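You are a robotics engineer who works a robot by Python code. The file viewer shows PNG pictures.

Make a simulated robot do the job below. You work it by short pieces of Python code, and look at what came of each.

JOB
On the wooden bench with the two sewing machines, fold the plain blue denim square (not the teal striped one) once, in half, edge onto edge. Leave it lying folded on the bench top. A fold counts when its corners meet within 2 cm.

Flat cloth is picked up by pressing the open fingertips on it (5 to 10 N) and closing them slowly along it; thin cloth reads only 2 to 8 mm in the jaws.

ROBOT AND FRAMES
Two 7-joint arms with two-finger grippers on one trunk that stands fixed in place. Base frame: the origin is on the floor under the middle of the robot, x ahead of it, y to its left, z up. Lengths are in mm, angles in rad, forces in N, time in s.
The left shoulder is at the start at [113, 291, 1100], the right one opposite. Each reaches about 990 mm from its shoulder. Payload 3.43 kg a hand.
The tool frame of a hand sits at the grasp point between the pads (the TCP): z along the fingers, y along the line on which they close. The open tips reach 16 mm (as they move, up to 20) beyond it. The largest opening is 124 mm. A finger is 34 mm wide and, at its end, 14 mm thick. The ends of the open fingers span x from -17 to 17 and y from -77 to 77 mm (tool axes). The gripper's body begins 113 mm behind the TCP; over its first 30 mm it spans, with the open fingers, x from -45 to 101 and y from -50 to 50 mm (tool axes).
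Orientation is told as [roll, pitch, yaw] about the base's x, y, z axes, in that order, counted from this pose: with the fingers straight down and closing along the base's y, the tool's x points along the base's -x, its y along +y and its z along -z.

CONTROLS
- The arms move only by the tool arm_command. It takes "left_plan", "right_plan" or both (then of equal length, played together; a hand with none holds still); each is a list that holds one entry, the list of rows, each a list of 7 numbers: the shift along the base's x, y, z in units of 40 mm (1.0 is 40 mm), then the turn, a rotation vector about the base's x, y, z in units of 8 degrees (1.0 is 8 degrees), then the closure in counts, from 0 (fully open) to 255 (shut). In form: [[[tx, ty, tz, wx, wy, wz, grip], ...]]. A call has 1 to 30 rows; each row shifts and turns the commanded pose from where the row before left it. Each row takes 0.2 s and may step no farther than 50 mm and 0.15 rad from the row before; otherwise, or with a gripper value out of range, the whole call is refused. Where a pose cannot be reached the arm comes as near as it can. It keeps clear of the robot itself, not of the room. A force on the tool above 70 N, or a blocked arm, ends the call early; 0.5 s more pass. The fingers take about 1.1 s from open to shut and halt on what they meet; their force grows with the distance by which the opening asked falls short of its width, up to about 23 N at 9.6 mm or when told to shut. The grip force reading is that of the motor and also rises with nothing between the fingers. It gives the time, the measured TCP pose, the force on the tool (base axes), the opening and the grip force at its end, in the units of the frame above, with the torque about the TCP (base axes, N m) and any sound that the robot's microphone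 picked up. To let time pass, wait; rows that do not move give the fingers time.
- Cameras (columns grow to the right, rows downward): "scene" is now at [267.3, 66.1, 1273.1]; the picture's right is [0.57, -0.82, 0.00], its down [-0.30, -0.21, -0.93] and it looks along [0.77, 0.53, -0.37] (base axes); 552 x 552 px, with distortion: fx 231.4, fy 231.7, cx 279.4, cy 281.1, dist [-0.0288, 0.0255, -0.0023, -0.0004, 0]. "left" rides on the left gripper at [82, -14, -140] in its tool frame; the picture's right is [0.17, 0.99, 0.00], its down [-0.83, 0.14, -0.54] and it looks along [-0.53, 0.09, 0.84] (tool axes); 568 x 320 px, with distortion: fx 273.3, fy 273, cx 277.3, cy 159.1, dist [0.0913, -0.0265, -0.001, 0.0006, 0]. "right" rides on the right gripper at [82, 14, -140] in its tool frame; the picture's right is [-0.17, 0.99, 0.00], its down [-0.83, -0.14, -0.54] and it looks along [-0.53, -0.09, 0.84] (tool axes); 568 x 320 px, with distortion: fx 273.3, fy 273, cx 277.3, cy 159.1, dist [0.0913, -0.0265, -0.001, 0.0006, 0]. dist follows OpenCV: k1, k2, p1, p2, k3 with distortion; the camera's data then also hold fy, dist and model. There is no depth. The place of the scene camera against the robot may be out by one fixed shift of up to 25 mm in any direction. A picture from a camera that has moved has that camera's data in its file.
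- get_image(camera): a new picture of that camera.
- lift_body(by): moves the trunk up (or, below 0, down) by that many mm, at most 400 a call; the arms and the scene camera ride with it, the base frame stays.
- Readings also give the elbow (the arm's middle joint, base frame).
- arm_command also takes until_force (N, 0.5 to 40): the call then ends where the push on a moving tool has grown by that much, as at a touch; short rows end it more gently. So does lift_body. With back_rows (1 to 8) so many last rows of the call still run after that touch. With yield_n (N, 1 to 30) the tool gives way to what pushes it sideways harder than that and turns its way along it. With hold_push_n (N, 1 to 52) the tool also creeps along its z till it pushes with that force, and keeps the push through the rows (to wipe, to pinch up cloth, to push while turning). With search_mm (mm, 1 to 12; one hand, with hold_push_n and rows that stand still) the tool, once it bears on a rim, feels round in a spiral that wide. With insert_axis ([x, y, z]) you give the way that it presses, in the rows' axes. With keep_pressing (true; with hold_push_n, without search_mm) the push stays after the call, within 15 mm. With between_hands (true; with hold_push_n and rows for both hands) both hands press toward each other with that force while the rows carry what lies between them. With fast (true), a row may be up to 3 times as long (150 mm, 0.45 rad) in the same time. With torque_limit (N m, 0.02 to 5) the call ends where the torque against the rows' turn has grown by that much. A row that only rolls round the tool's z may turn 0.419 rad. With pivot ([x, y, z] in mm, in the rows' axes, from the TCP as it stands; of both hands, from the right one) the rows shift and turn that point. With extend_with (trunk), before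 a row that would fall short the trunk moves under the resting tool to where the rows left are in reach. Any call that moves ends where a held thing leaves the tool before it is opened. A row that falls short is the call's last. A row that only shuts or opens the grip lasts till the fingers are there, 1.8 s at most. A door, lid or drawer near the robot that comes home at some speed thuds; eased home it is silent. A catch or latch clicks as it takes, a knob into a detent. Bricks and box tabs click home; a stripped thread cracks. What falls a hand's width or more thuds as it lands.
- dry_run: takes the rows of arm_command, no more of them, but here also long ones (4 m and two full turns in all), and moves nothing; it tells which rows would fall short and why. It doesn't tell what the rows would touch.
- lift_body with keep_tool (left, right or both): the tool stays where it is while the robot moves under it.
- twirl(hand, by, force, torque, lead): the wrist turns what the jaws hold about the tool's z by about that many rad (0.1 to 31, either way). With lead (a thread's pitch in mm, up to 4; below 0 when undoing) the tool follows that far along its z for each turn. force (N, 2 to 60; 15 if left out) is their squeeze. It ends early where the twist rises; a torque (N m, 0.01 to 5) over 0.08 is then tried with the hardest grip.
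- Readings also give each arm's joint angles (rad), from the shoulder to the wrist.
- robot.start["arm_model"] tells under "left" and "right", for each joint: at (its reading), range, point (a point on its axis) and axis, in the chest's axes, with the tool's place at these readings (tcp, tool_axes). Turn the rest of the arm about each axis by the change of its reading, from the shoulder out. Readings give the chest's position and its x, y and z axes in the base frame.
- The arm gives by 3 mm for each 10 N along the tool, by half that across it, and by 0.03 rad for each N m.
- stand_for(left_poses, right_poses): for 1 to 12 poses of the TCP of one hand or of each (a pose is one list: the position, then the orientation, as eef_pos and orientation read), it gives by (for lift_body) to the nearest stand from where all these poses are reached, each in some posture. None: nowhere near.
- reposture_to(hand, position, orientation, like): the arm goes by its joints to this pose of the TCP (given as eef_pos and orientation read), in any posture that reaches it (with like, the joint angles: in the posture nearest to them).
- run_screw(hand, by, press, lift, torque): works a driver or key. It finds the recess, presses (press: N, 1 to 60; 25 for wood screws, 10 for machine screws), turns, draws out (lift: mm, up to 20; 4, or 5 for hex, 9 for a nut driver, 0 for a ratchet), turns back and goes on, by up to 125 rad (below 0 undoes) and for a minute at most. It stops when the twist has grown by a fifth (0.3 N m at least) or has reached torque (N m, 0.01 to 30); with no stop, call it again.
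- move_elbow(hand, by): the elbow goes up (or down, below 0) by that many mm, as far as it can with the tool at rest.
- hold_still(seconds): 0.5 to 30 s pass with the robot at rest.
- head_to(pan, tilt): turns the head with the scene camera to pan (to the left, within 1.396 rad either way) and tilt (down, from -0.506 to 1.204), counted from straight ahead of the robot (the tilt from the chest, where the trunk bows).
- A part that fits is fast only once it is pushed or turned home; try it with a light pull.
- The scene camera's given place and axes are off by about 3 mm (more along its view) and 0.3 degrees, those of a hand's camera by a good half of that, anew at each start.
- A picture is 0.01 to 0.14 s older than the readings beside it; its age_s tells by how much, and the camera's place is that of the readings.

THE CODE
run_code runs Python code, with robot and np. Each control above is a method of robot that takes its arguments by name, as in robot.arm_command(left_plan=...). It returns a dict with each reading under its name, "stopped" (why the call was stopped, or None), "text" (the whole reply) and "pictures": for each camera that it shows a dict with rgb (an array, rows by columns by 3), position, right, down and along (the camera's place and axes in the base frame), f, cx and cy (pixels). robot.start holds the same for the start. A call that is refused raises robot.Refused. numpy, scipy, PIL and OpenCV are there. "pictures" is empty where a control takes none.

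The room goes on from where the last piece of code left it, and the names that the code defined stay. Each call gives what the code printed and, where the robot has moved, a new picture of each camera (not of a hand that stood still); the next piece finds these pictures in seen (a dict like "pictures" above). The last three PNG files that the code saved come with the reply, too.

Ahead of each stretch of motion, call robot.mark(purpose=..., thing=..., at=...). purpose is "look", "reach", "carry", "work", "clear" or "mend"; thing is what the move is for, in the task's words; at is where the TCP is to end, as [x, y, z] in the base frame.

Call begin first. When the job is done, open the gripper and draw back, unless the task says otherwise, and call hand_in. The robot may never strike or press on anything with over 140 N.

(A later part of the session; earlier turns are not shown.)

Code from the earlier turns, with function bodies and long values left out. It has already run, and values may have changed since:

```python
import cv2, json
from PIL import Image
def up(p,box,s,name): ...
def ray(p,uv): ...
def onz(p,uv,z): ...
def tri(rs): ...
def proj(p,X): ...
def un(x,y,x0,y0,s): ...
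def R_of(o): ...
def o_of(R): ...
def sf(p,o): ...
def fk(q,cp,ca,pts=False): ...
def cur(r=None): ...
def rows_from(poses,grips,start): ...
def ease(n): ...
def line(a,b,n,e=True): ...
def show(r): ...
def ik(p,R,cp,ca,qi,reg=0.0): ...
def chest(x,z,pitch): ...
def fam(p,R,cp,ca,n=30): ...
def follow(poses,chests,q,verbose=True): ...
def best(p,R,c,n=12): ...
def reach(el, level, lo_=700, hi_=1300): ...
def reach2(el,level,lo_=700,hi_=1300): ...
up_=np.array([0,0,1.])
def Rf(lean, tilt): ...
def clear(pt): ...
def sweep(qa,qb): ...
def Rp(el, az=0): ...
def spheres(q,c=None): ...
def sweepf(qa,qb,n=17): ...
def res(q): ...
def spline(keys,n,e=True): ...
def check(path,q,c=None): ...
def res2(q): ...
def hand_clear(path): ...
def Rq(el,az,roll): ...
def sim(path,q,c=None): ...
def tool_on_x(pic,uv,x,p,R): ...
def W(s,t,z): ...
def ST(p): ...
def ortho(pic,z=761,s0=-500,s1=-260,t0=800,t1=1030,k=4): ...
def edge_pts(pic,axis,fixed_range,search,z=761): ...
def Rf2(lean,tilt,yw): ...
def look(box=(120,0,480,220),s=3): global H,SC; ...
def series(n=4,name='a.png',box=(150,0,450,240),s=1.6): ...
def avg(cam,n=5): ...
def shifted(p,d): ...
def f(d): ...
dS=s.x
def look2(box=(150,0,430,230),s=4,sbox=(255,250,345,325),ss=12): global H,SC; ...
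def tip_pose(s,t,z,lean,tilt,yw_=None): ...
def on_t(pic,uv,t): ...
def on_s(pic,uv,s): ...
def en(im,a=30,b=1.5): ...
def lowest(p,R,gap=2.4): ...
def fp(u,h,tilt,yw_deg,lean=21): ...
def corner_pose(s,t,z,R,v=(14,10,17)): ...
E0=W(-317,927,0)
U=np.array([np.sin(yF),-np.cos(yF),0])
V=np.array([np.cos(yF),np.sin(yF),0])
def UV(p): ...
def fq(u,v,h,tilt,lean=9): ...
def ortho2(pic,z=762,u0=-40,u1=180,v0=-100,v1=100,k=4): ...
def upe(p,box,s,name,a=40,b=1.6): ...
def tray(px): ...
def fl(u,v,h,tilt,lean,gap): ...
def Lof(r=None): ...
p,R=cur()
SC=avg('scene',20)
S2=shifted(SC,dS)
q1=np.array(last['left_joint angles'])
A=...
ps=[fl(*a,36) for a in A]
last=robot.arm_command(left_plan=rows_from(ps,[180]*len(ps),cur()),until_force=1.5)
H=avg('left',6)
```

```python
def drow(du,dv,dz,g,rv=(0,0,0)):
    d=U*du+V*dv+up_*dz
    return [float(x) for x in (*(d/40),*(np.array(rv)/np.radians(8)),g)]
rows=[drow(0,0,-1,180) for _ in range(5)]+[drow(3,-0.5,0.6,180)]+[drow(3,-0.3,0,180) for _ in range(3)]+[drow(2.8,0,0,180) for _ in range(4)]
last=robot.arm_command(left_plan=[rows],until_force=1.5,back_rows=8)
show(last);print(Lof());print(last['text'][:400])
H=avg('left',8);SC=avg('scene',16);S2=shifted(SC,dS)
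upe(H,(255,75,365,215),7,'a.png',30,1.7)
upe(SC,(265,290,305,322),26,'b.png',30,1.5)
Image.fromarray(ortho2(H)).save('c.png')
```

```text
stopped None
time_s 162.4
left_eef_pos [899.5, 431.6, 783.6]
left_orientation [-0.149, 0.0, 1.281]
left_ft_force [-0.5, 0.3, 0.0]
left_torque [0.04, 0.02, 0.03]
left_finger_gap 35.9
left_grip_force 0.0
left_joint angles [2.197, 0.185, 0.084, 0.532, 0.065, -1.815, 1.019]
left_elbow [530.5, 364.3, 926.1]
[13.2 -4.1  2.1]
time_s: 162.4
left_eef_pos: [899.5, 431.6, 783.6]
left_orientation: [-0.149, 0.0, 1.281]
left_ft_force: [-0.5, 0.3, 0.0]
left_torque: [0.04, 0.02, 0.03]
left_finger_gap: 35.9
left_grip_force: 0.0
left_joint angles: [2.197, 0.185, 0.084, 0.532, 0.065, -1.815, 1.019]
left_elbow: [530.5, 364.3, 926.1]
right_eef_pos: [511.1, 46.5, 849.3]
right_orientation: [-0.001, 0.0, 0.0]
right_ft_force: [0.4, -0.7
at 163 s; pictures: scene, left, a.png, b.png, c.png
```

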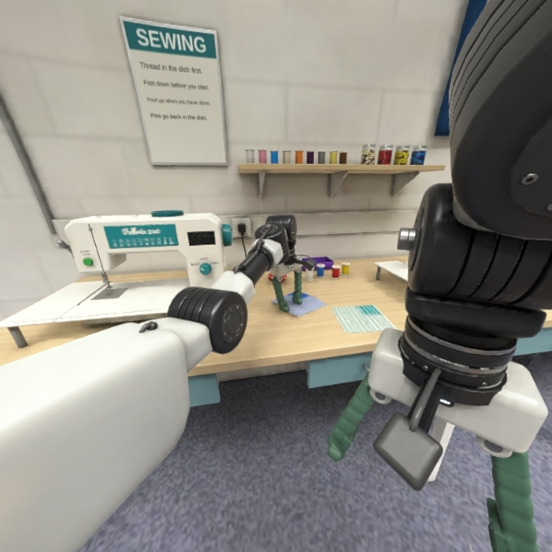

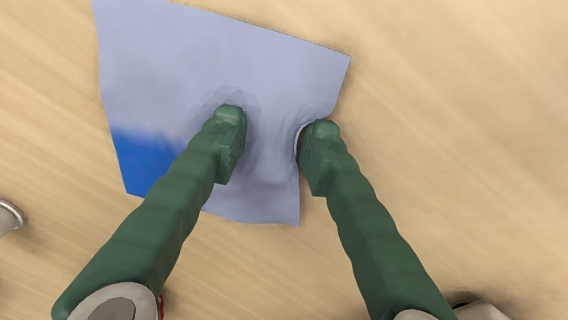

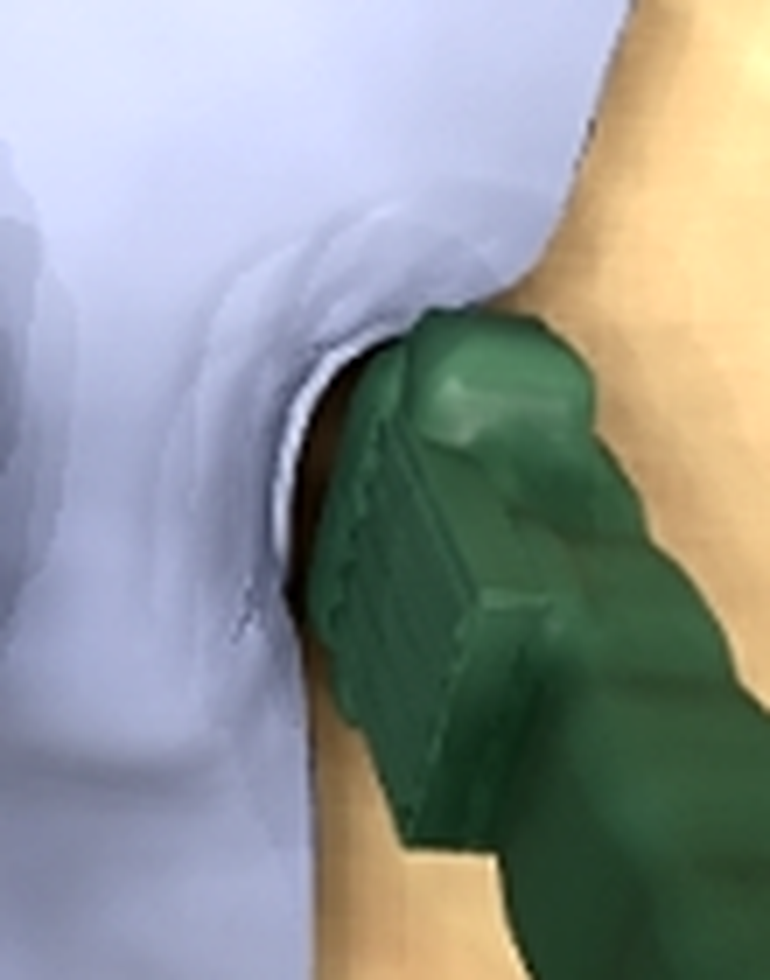

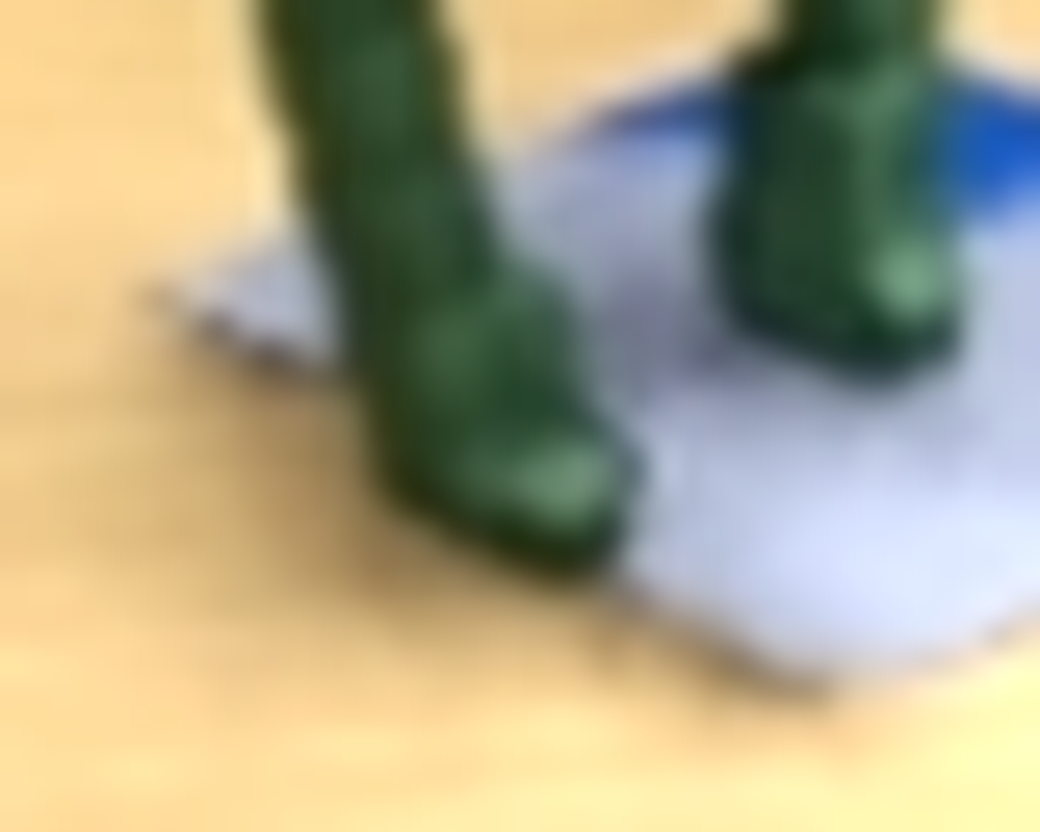

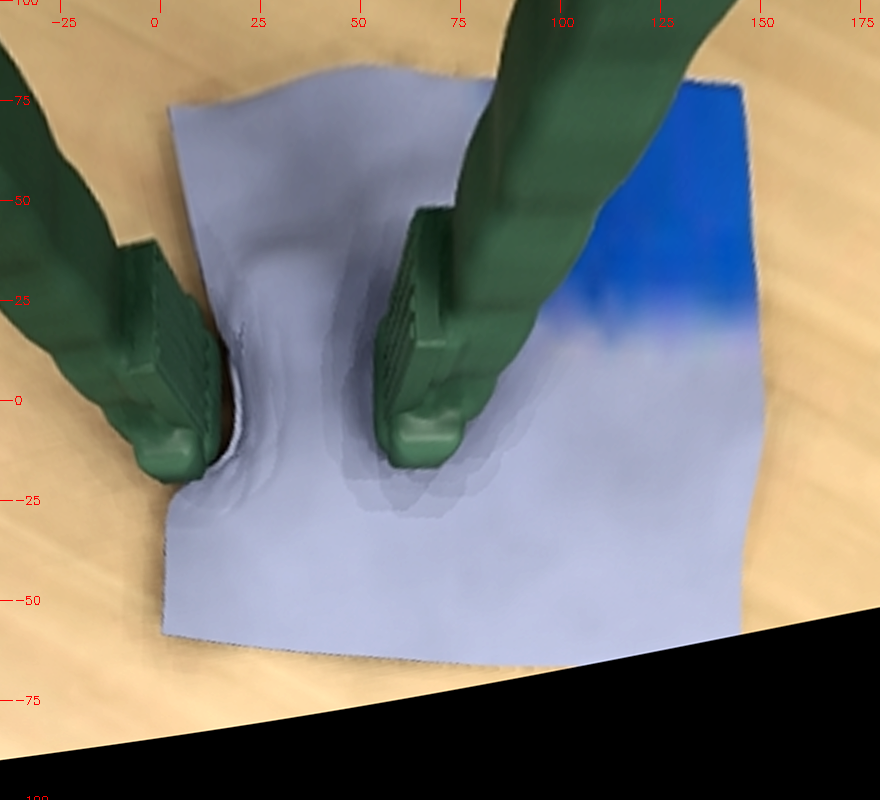

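```python
q1=np.array(last['left_joint angles']);c1=(last['chest position'],last['chest axes'])
L0=Lof()
gs=[191,203,215,226,236,243]
ps=[fl(L0[0]+2.0*(i+1)/6,L0[1],L0[2]+0.6*(i+1)/6,8.5+1.5*(i+1)/6,0,(255-g)*0.486) for i,g in enumerate(gs)]
qq=check(ps,q1)
arcA=[(20,-4,14,10,1),(25,-4,31,12,2),(40,-3.5,47,16,3),(62,-3,55,21,3),(87,-3,53,26,3),(109,-3,43,30,3),(125,-3,30,32,3),(132,-3,23,33,3)]
check([fq(*a) for a in arcA],qq);print(sim([fq(*a) for a in arcA],qq))
robot.mark(purpose='reach',thing='near edge of the blue denim square',at=[float(x) for x in ps[-1][0]])
last=robot.arm_command(left_plan=rows_from(ps,gs,cur()))
show(last);print(Lof())
H=avg('left',8);SC=avg('scene',16);S2=shifted(SC,dS)
upe(H,(220,70,330,210),7,'a.png',20,1.7)
upe(SC,(265,290,305,322),26,'b.png',30,1.5)
Image.fromarray(ortho2(H)).save('c.png')
```

```text
[898. 432. 783.] [ 2.18  0.19  0.09  0.57  0.07 -1.83  1.02] 0.0 [531. 364. 919.] [ 72. 208.  90.]
[895. 433. 783.] [ 2.16  0.19  0.09  0.61  0.07 -1.85  1.02] 0.0 [530. 365. 911.] [ 71. 205.  89.]
[892. 434. 783.] [ 2.14  0.19  0.1   0.65  0.07 -1.87  1.01] 0.0 [529. 365. 904.] [ 70. 202.  89.]
[890. 434. 782.] [ 2.12  0.19  0.1   0.68  0.07 -1.88  1.01] 0.0 [528. 365. 898.] [ 69. 199.  89.]
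[888. 435. 782.] [ 2.11  0.19  0.11  0.71  0.08 -1.89  1.01] 0.0 [527. 365. 892.] [ 66. 197.  86.]
[887. 435. 782.] [ 2.1   0.19  0.11  0.73  0.08 -1.9   1.  ] 0.0 [526. 365. 888.] [ 64. 195.  83.]
[889. 435. 789.] [ 2.11  0.19  0.09  0.73  0.08 -1.9   1.01] 0.0 [527. 365. 893.] [ 69. 200.  87.]
[893. 433. 806.] [ 2.12  0.18  0.09  0.76  0.08 -1.9   1.02] 0.0 [528. 363. 895.] [ 70. 202.  89.]
[907. 429. 821.] [ 2.12  0.17  0.1   0.78  0.09 -1.85  1.02] 0.0 [529. 360. 898.] [ 71. 206.  92.]
[927. 424. 829.] [ 2.13  0.16  0.14  0.77  0.09 -1.77  1.01] 0.0 [530. 355. 900.] [ 71. 211.  96.]
[950. 417. 827.] [ 2.13  0.14  0.19  0.75  0.09 -1.67  1.  ] 0.0 [531. 349. 899.] [ 74. 216.  96.]
[970. 412. 816.] [ 2.12  0.12  0.23  0.72  0.08 -1.57  1.  ] 0.0 [531. 344. 895.] [ 78. 215.  95.]
[985. 407. 803.] [ 2.12  0.12  0.26  0.67  0.07 -1.48  1.  ] 0.0 [532. 342. 896.] [ 84. 215.  91.]
[992. 405. 796.] [ 2.12  0.11  0.27  0.64  0.07 -1.44  1.  ] 0.0 [532. 342. 895.] [ 87. 214.  83.]
(array([ 2.12213209,  0.11242437,  0.26865432,  0.6411629 ,  0.0680279 ,
       -1.43694606,  0.99669642]), array([ 69.35329461, 200.04067679,  87.26244239]), np.float64(2.562202257767866e-06), np.float64(0.11078640012202579))
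stopped None
time_s 164.7
left_eef_pos [888.5, 436.3, 782.8]
left_orientation [-0.174, 0.003, 1.292]
left_ft_force [-0.2, -0.2, 0.4]
left_torque [0.01, -0.03, 0.01]
left_finger_gap 5.6
left_grip_force 0.0
left_joint angles [2.105, 0.188, 0.11, 0.723, 0.08, -1.895, 1.004]
left_elbow [525.9, 368.3, 892.4]
[16.8 -2.9  3.6]
at 165 s; pictures: scene, left, a.png, b.png, c.png
```

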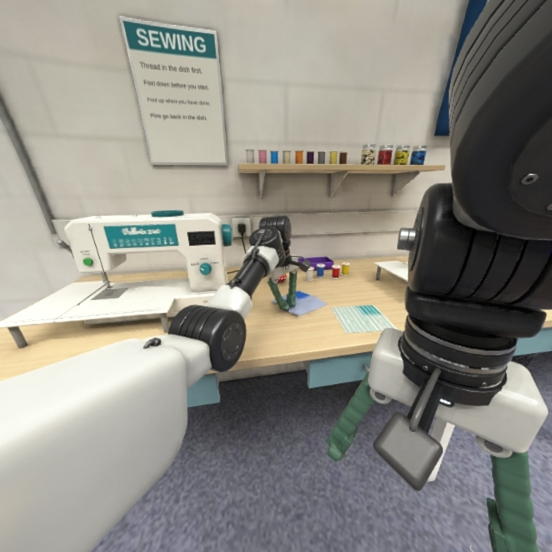

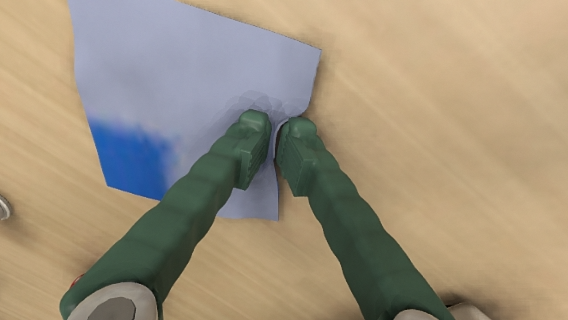

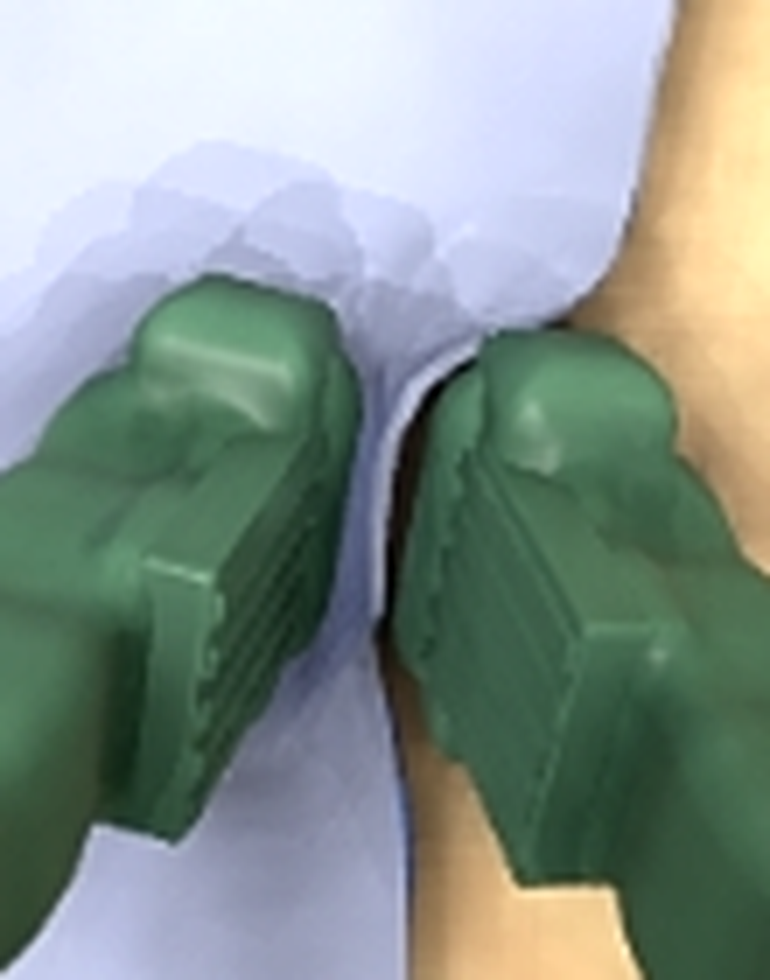

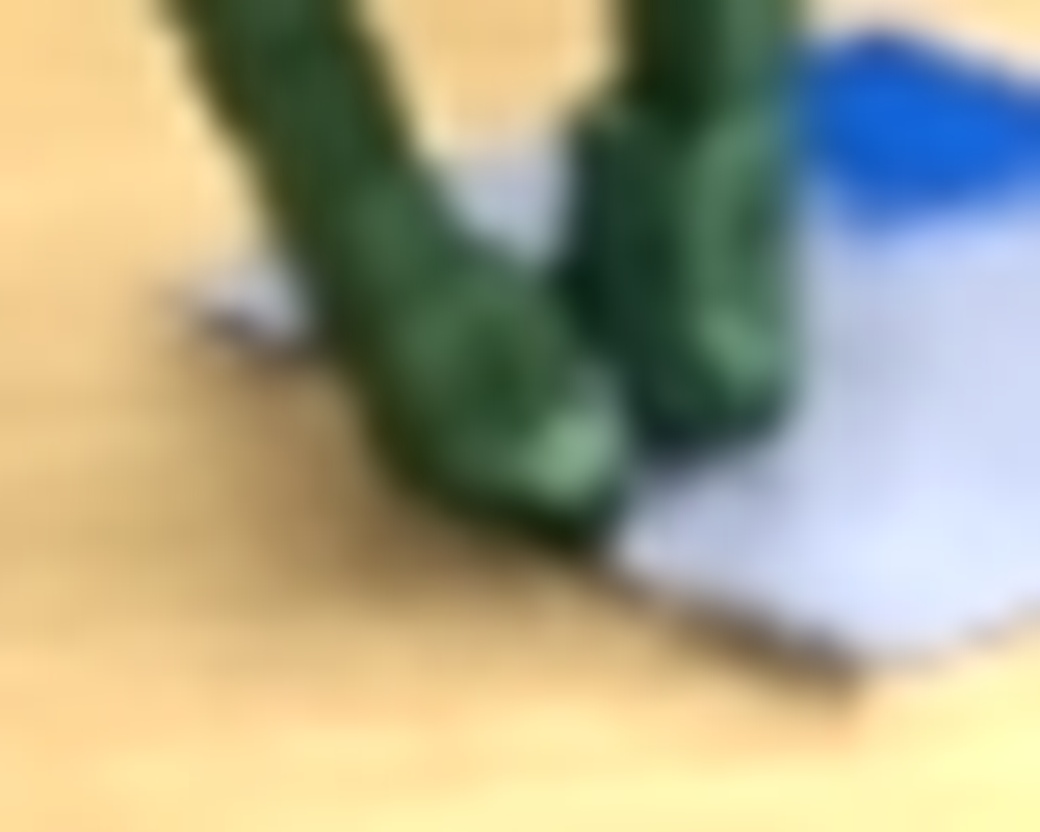

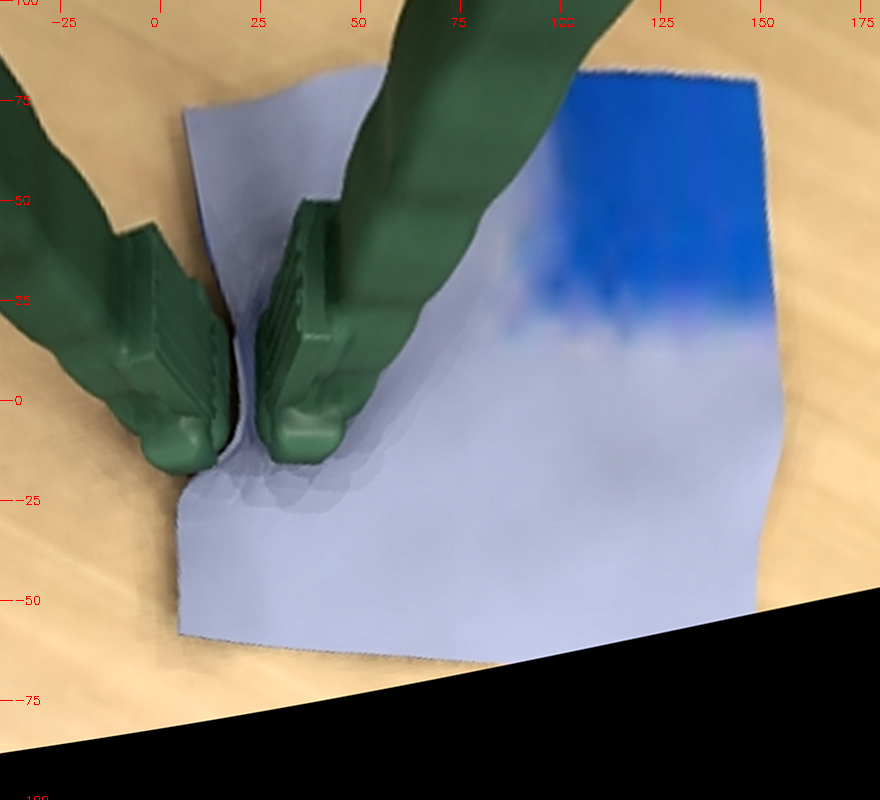

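```python
q1=np.array(last['left_joint angles']);c1=(last['chest position'],last['chest axes'])
p0=cur();print(UV(p0[0]+p0[1][:,2]*14))
arcA=[(20,-3,15,10,0.5),(26,-3,33,12,1.5),(42,-3,50,16,2.5),(66,-2.5,59,21,3),(92,-2,57,26,3),(115,-2,46,30,3),(131,-2,32,33,3),(138,-2,24,34,3)]
ps=[fq(*a) for a in arcA]
print(sim(ps,q1))
robot.mark(purpose='reach',thing='near edge of the blue denim square',at=[float(x) for x in p0[0]])
r0=robot.arm_command(left_plan=[[[0,0,0,0,0,0,255]]])
last=r0
if r0['left_finger_gap']>0.6:
    robot.mark(purpose='work',thing='blue denim square',at=[float(x) for x in ps[-1][0]])
    last=robot.arm_command(left_plan=rows_from(ps+[ps[-1]],[255]*8+[248],p0))
print(r0['time_s'],r0['left_finger_gap'],r0['left_grip_force'])
show(last)
H=avg('left',4);SC=avg('scene',8);S2=shifted(SC,dS)
up(H,(100,0,480,260),3,'a.png')
upe(SC,(265,275,340,325),15,'b.png',30,1.3)
Image.fromarray(ortho2(H,u0=0,u1=220)).save('c.png')
```

```text
[18.8 -2.8  8. ]
(array([ 2.13354367,  0.1129737 ,  0.27838675,  0.61353844,  0.06250846,
       -1.40507966,  0.99724819]), array([ 67.19230351, 199.8825698 ,  89.85137056]), np.float64(2.2179796954305637e-06), np.float64(0.11508396451479341))
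165.6 2.0 20.2
stopped None
time_s 168.2
left_eef_pos [997.8, 404.4, 796.2]
left_orientation [-0.592, -0.047, 1.315]
left_ft_force [-0.6, -0.4, -0.4]
left_torque [0.02, 0.01, 0.02]
left_finger_gap 2.7
left_grip_force 0.0
left_joint angles [2.131, 0.108, 0.276, 0.62, 0.084, -1.408, 0.976]
left_elbow [532.2, 339.3, 897.5]
at 168 s; pictures: scene, left, a.png, b.png, c.png
```

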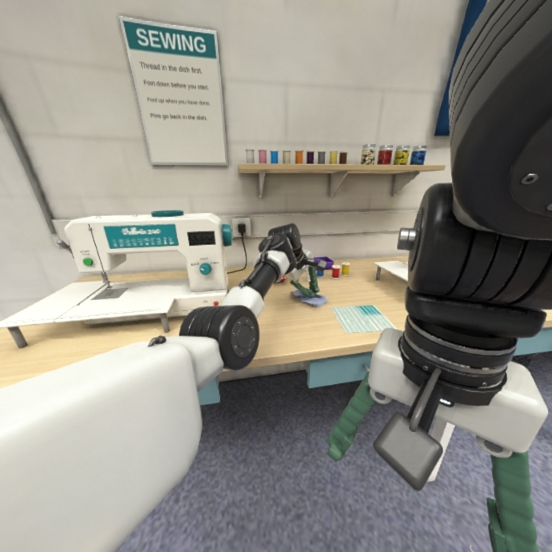

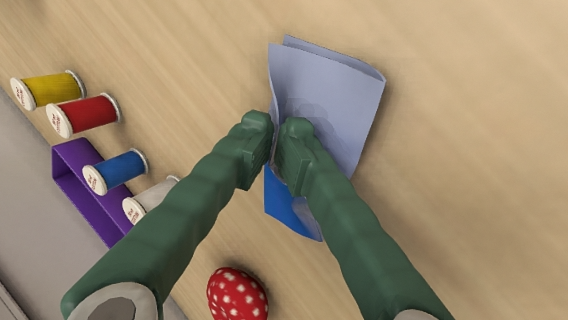

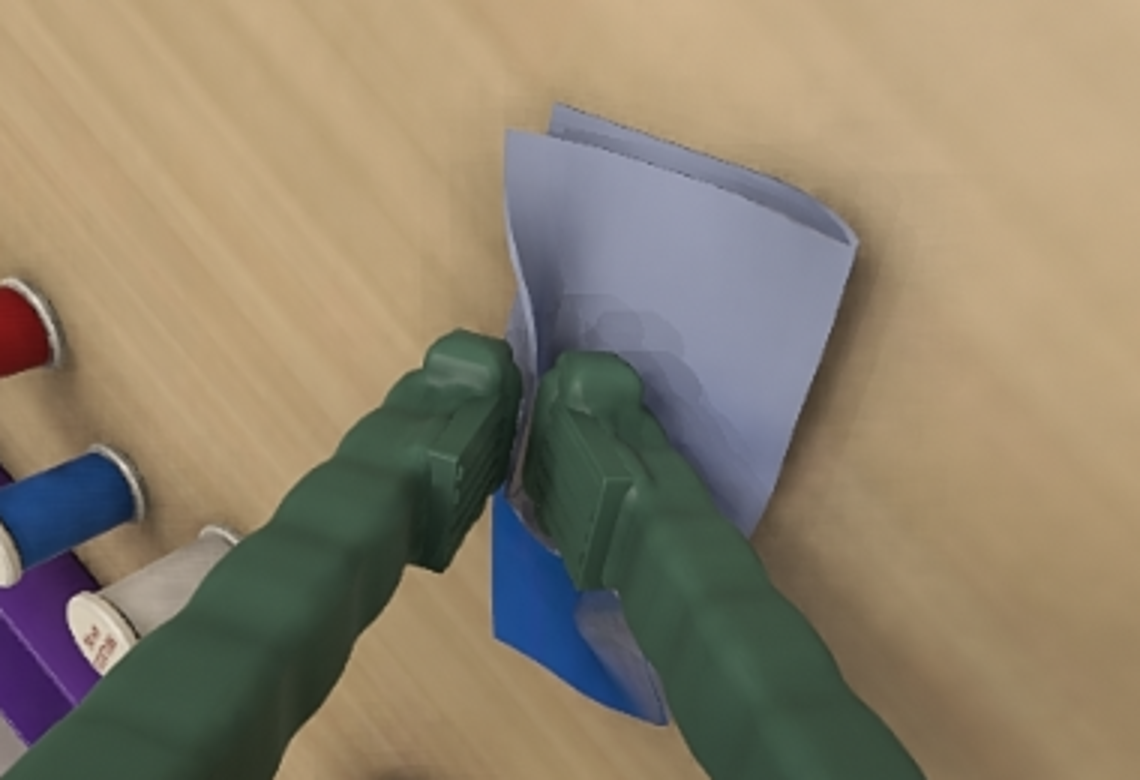

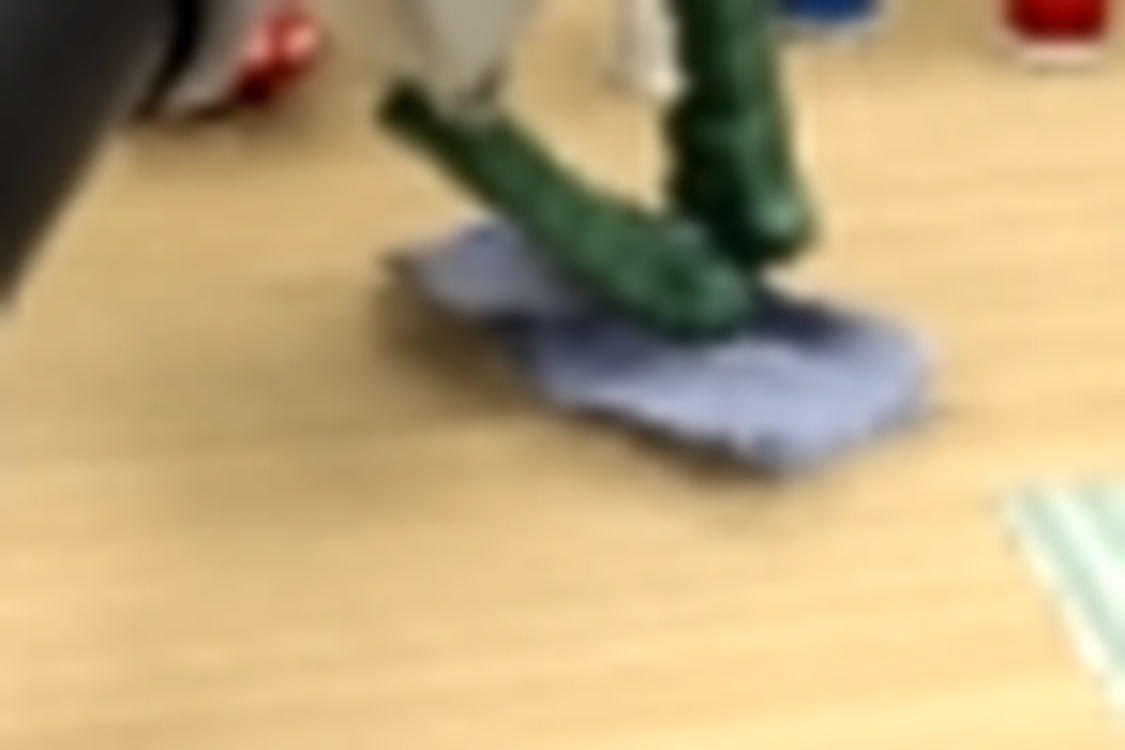

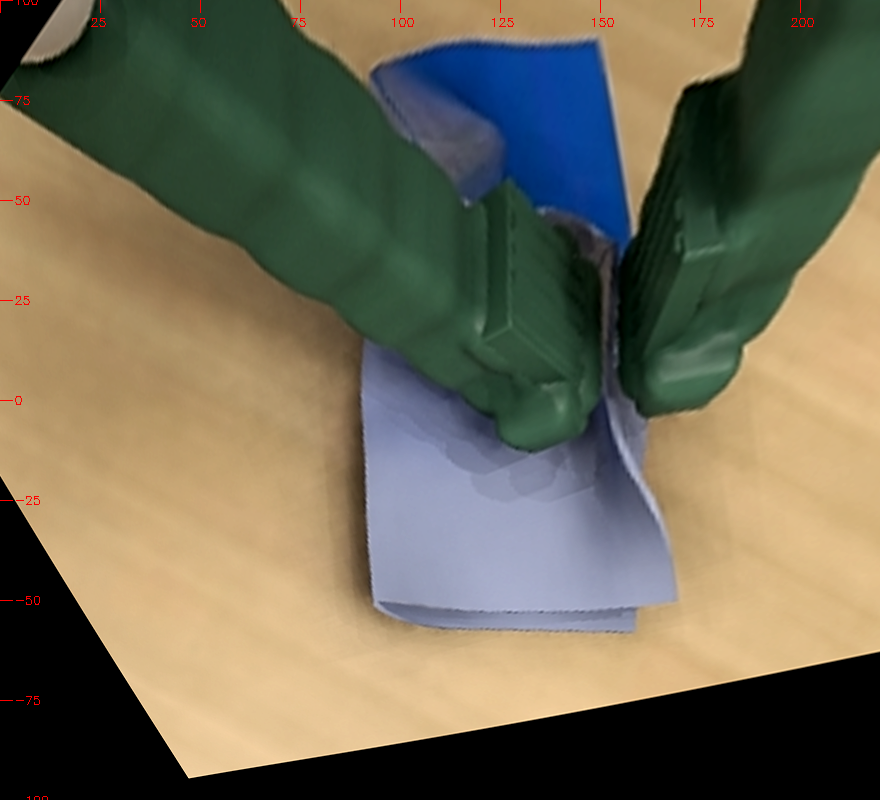

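```python
H=avg('left',16);SC=avg('scene',24);S2=shifted(SC,dS)
upe(H,(245,130,345,250),9,'a.png',15,1.9)
upe(SC,(284,280,334,312),22,'b.png',30,1.4)
print(UV(np.array(H['position'])),UV(np.array(S2['position'])))
for nm,px in dict(top_corner=(268.5,42.5),base_corner=(285,34.5),fold_near=(385.5,80),base_far=(264.5,212),fold_far=(321.5,241)).items():
    print(nm,[ (z-761,UV(onz(H,px,z))[:2].tolist(),proj(S2,onz(H,px,z))[0].round(1).tolist()) for z in (762,770,778,786)])
```

```text
[ 66.1 -92.9 153.9] [-435.6 -519.4  370.5]
top_corner [(1, [169.0, -50.2], [327.6, 300.7]), (9, [163.6, -52.5], [327.2, 299.3]), (17, [158.3, -54.7], [326.9, 297.9]), (25, [152.9, -56.9], [326.6, 296.5])]
base_corner [(1, [158.1, -57.6], [327.2, 302.3]), (9, [153.2, -59.4], [326.9, 300.8]), (17, [148.4, -61.3], [326.5, 299.3]), (25, [143.6, -63.1], [326.2, 297.8])]
fold_near [(1, [93.5, -51.3], [313.3, 307.1]), (9, [92.0, -53.5], [313.6, 305.3]), (17, [90.6, -55.6], [313.9, 303.6]), (25, [89.2, -57.8], [314.2, 301.8])]
base_far [(1, [149.0, 89.9], [296.8, 289.9]), (9, [144.6, 80.3], [297.7, 289.1]), (17, [140.3, 70.8], [298.6, 288.3]), (25, [136.0, 61.2], [299.6, 287.4])]
fold_far [(1, [92.9, 81.8], [287.4, 294.4]), (9, [91.5, 72.7], [288.8, 293.3]), (17, [90.1, 63.5], [290.1, 292.2]), (25, [88.7, 54.4], [291.6, 291.1])]
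at 168 s; pictures: a.png, b.png
```

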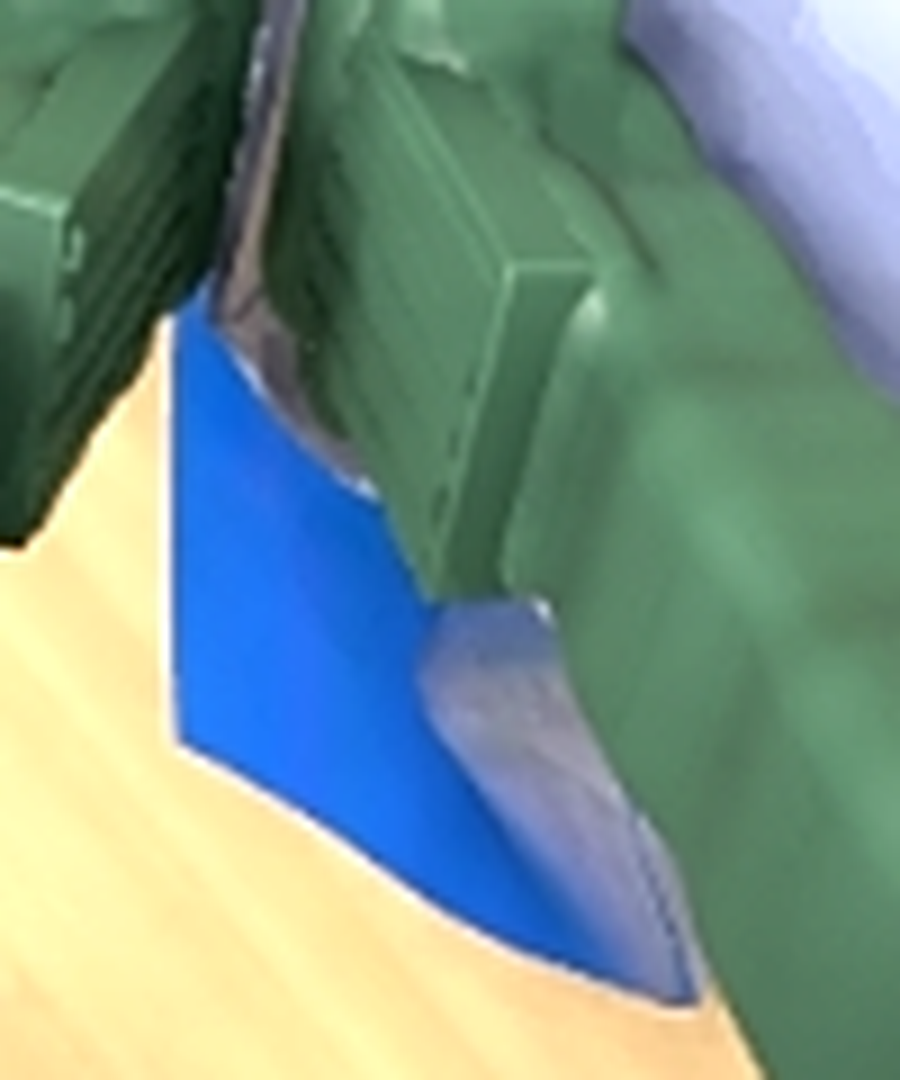

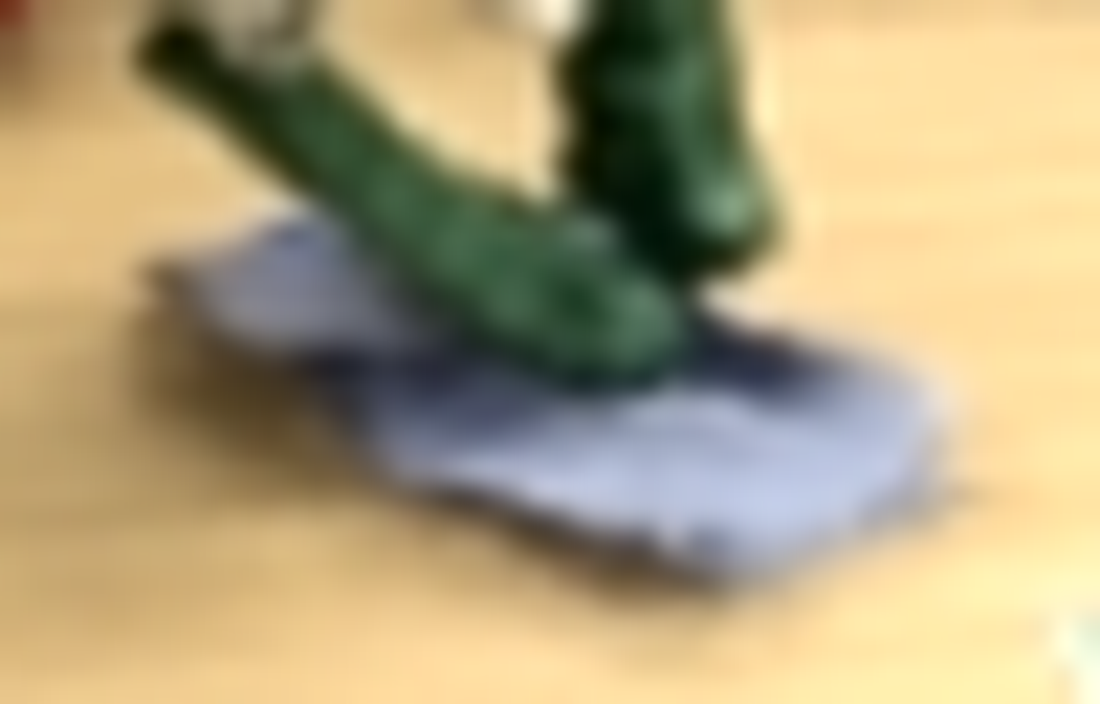

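```python
def P(u,v,h): return E0+U*u+V*v+up_*(761+h)
def overlay(pic,box,s,lines,name,a=30,b=1.4):
    im=np.array(Image.fromarray(en(pic['rgb'],a,b)).crop(box).resize(((box[2]-box[0])*s,(box[3]-box[1])*s),Image.BICUBIC))
    for pts,col,lab in lines:
        uv=(proj(pic,[P(*x) for x in pts])-np.array(box[:2])+.5)*s
        for i in range(len(uv)-1): cv2.line(im,tuple(int(k) for k in uv[i]),tuple(int(k) for k in uv[i+1]),col,1)
        for i,x in enumerate(uv):
            cv2.circle(im,tuple(int(k) for k in x),3,col,-1)
            if lab: cv2.putText(im,str(pts[i][lab-1]),tuple(int(k)+5 for k in x),0,0.45,col,1)
    Image.fromarray(im).save(name)
Ls=[([(91,v,9) for v in range(-55,90,20)],(255,0,0),2),([(158,-57.6,1),(160,10,1),(149,90,1),(115,90,1)],(0,160,0),0)]
for px in [(290.3,291.8),(294.4,295.2),(298.5,295.4),(303,295.2)]:
    pts=[tuple(UV(onz(S2,px,761+h)).round().astype(int)) for h in (5,15,25,35,45)]
    print(px,[tuple(int(k) for k in x) for x in pts]);Ls.append(([tuple(int(k) for k in x) for x in pts],(255,255,0),3))
overlay(SC if False else S2,(282,280,334,314),21,Ls[:2],'b.png')
overlay(H,(240,100,400,260),6,Ls,'a.png',15,1.7)
for px in [(245+220/9-.5,130+325/9-.5),(245+300/9-.5,130+440/9-.5),(245+378/9-.5,130+492/9-.5),(245+545/9-.5,130+608/9-.5),(245+640/9-.5,130+815/9-.5),(245+697/9-.5,130+1000/9-.5),(245+420/9-.5,130+670/9-.5)]:
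    print(np.round(px),[UV(onz(H,px,761+h)).round().tolist() for h in (5,15,25,35)])
```

```text
(290.3, 291.8) [(111, 86, 5), (96, 70, 15), (81, 53, 25), (66, 36, 35), (51, 20, 45)]
(294.4, 295.2) [(102, 53, 5), (88, 38, 15), (73, 22, 25), (58, 6, 35), (44, -9, 45)]
(298.5, 295.4) [(113, 42, 5), (98, 27, 15), (83, 12, 25), (68, -4, 35), (53, -19, 45)]
(303, 295.2) [(127, 33, 5), (112, 18, 15), (96, 3, 25), (81, -12, 35), (66, -28, 45)]
[269. 166.] [[151.0, 36.0, 5.0], [145.0, 27.0, 15.0], [139.0, 18.0, 25.0], [134.0, 10.0, 35.0]]
[278. 178.] [[141.0, 43.0, 5.0], [136.0, 34.0, 15.0], [131.0, 24.0, 25.0], [126.0, 15.0, 35.0]]
[286. 184.] [[132.0, 43.0, 5.0], [128.0, 34.0, 15.0], [124.0, 25.0, 25.0], [119.0, 16.0, 35.0]]
[305. 197.] [[115.0, 46.0, 5.0], [112.0, 36.0, 15.0], [109.0, 27.0, 25.0], [105.0, 18.0, 35.0]]
[316. 220.] [[102.0, 61.0, 5.0], [100.0, 50.0, 15.0], [97.0, 40.0, 25.0], [95.0, 30.0, 35.0]]
[322. 241.] [[92.0, 77.0, 5.0], [90.0, 65.0, 15.0], [88.0, 54.0, 25.0], [87.0, 42.0, 35.0]]
[291. 204.] [[124.0, 59.0, 5.0], [121.0, 49.0, 15.0], [117.0, 39.0, 25.0], [113.0, 29.0, 35.0]]
at 168 s; pictures: b.png, a.png
```

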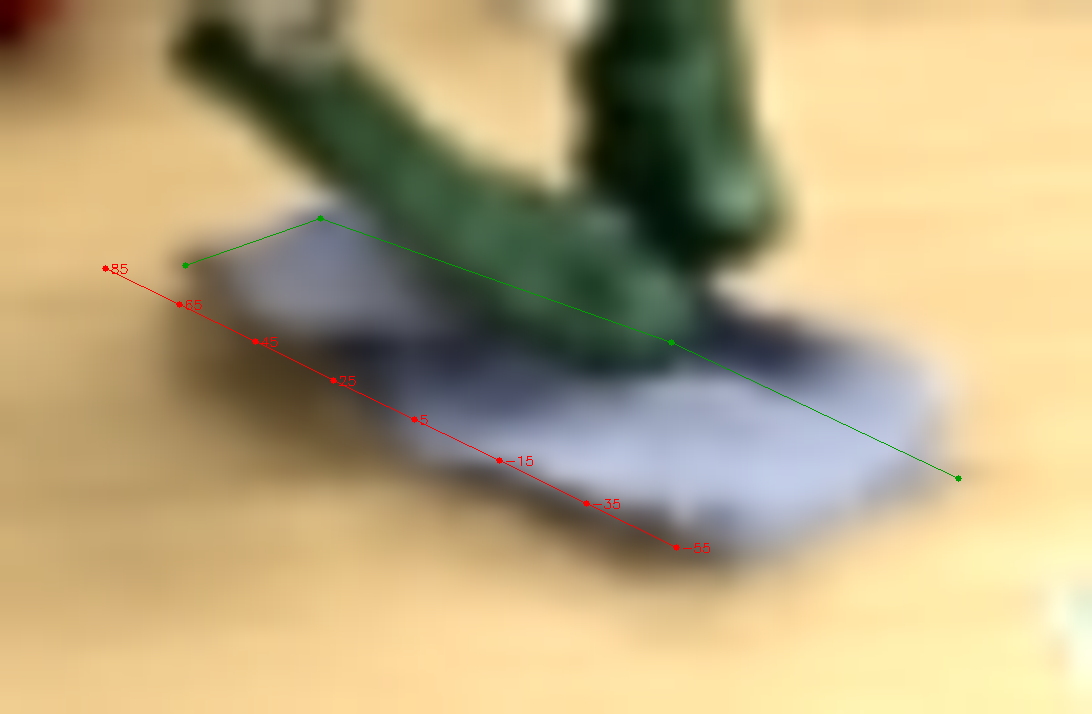

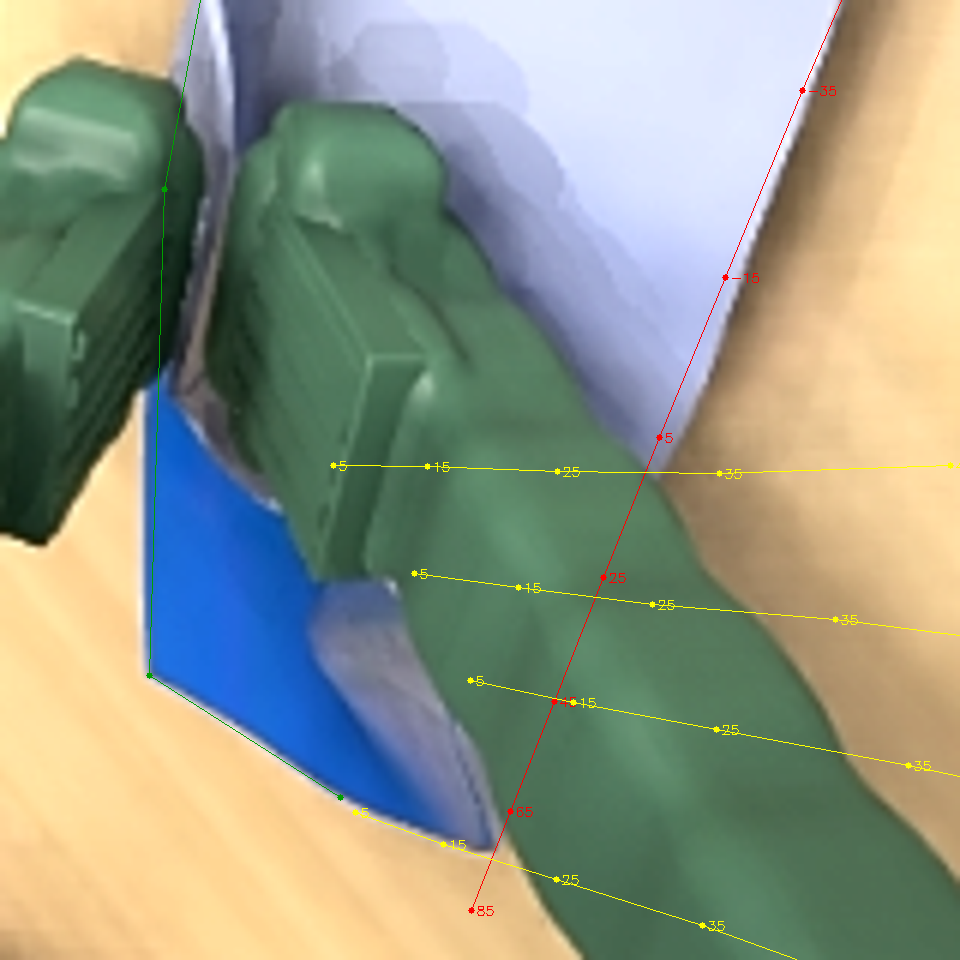

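```python
q1=np.array(last['left_joint angles']);c1=(last['chest position'],last['chest axes'])
p0=cur();L0=Lof();print(L0)
gs=[236,222,208,194,185]
ps=[fl(L0[0],L0[1],L0[2]-8,34,3,(255-g)*0.486) for g in gs]
check(ps,q1)
robot.mark(purpose='work',thing='blue denim square',at=[float(x) for x in p0[0]-up_*9])
last=robot.arm_command(left_plan=[[drow(0,0,-2.5,248),drow(0,0,-2.5,248)]+[drow(0,0,-1.3,248) for _ in range(7)]],until_force=2)
show(last);print(Lof())
H=avg('left',6);SC=avg('scene',12);S2=shifted(SC,dS)
upe(H,(220,10,420,260),4,'a.png',15,1.6)
upe(SC,(282,280,334,314),21,'b.png',30,1.4)
```

```text
[139.2  -2.   19.5]
[1000.  404.  790.] [ 2.14  0.11  0.28  0.59  0.08 -1.38  0.98] 0.0 [532. 342. 901.] [ 90. 216.  76.]
[1003.  403.  792.] [ 2.16  0.11  0.28  0.55  0.08 -1.36  0.98] 0.0 [533. 343. 908.] [ 90. 218.  78.]
[1006.  402.  794.] [ 2.18  0.12  0.28  0.51  0.08 -1.35  0.99] 0.0 [534. 344. 916.] [ 91. 220.  79.]
[1009.  401.  796.] [ 2.2   0.12  0.27  0.47  0.08 -1.32  0.99] 0.0 [534. 346. 925.] [ 91. 223.  81.]
[1010.  401.  797.] [ 2.22  0.13  0.27  0.43  0.07 -1.31  0.99] 0.0 [535. 347. 932.] [ 91. 224.  83.]
stopped None
time_s 170.4
left_eef_pos [996.8, 405.7, 782.5]
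left_orientation [-0.588, -0.048, 1.314]
left_ft_force [0.0, 0.5, 0.1]
left_torque [0.02, 0.01, 0.0]
left_finger_gap 2.7
left_grip_force 0.0
left_joint angles [2.107, 0.105, 0.283, 0.634, 0.084, -1.398, 0.97]
left_elbow [531.8, 342.6, 889.5]
[137.8  -1.    5.8]
at 170 s; pictures: scene, left, a.png, b.png
```

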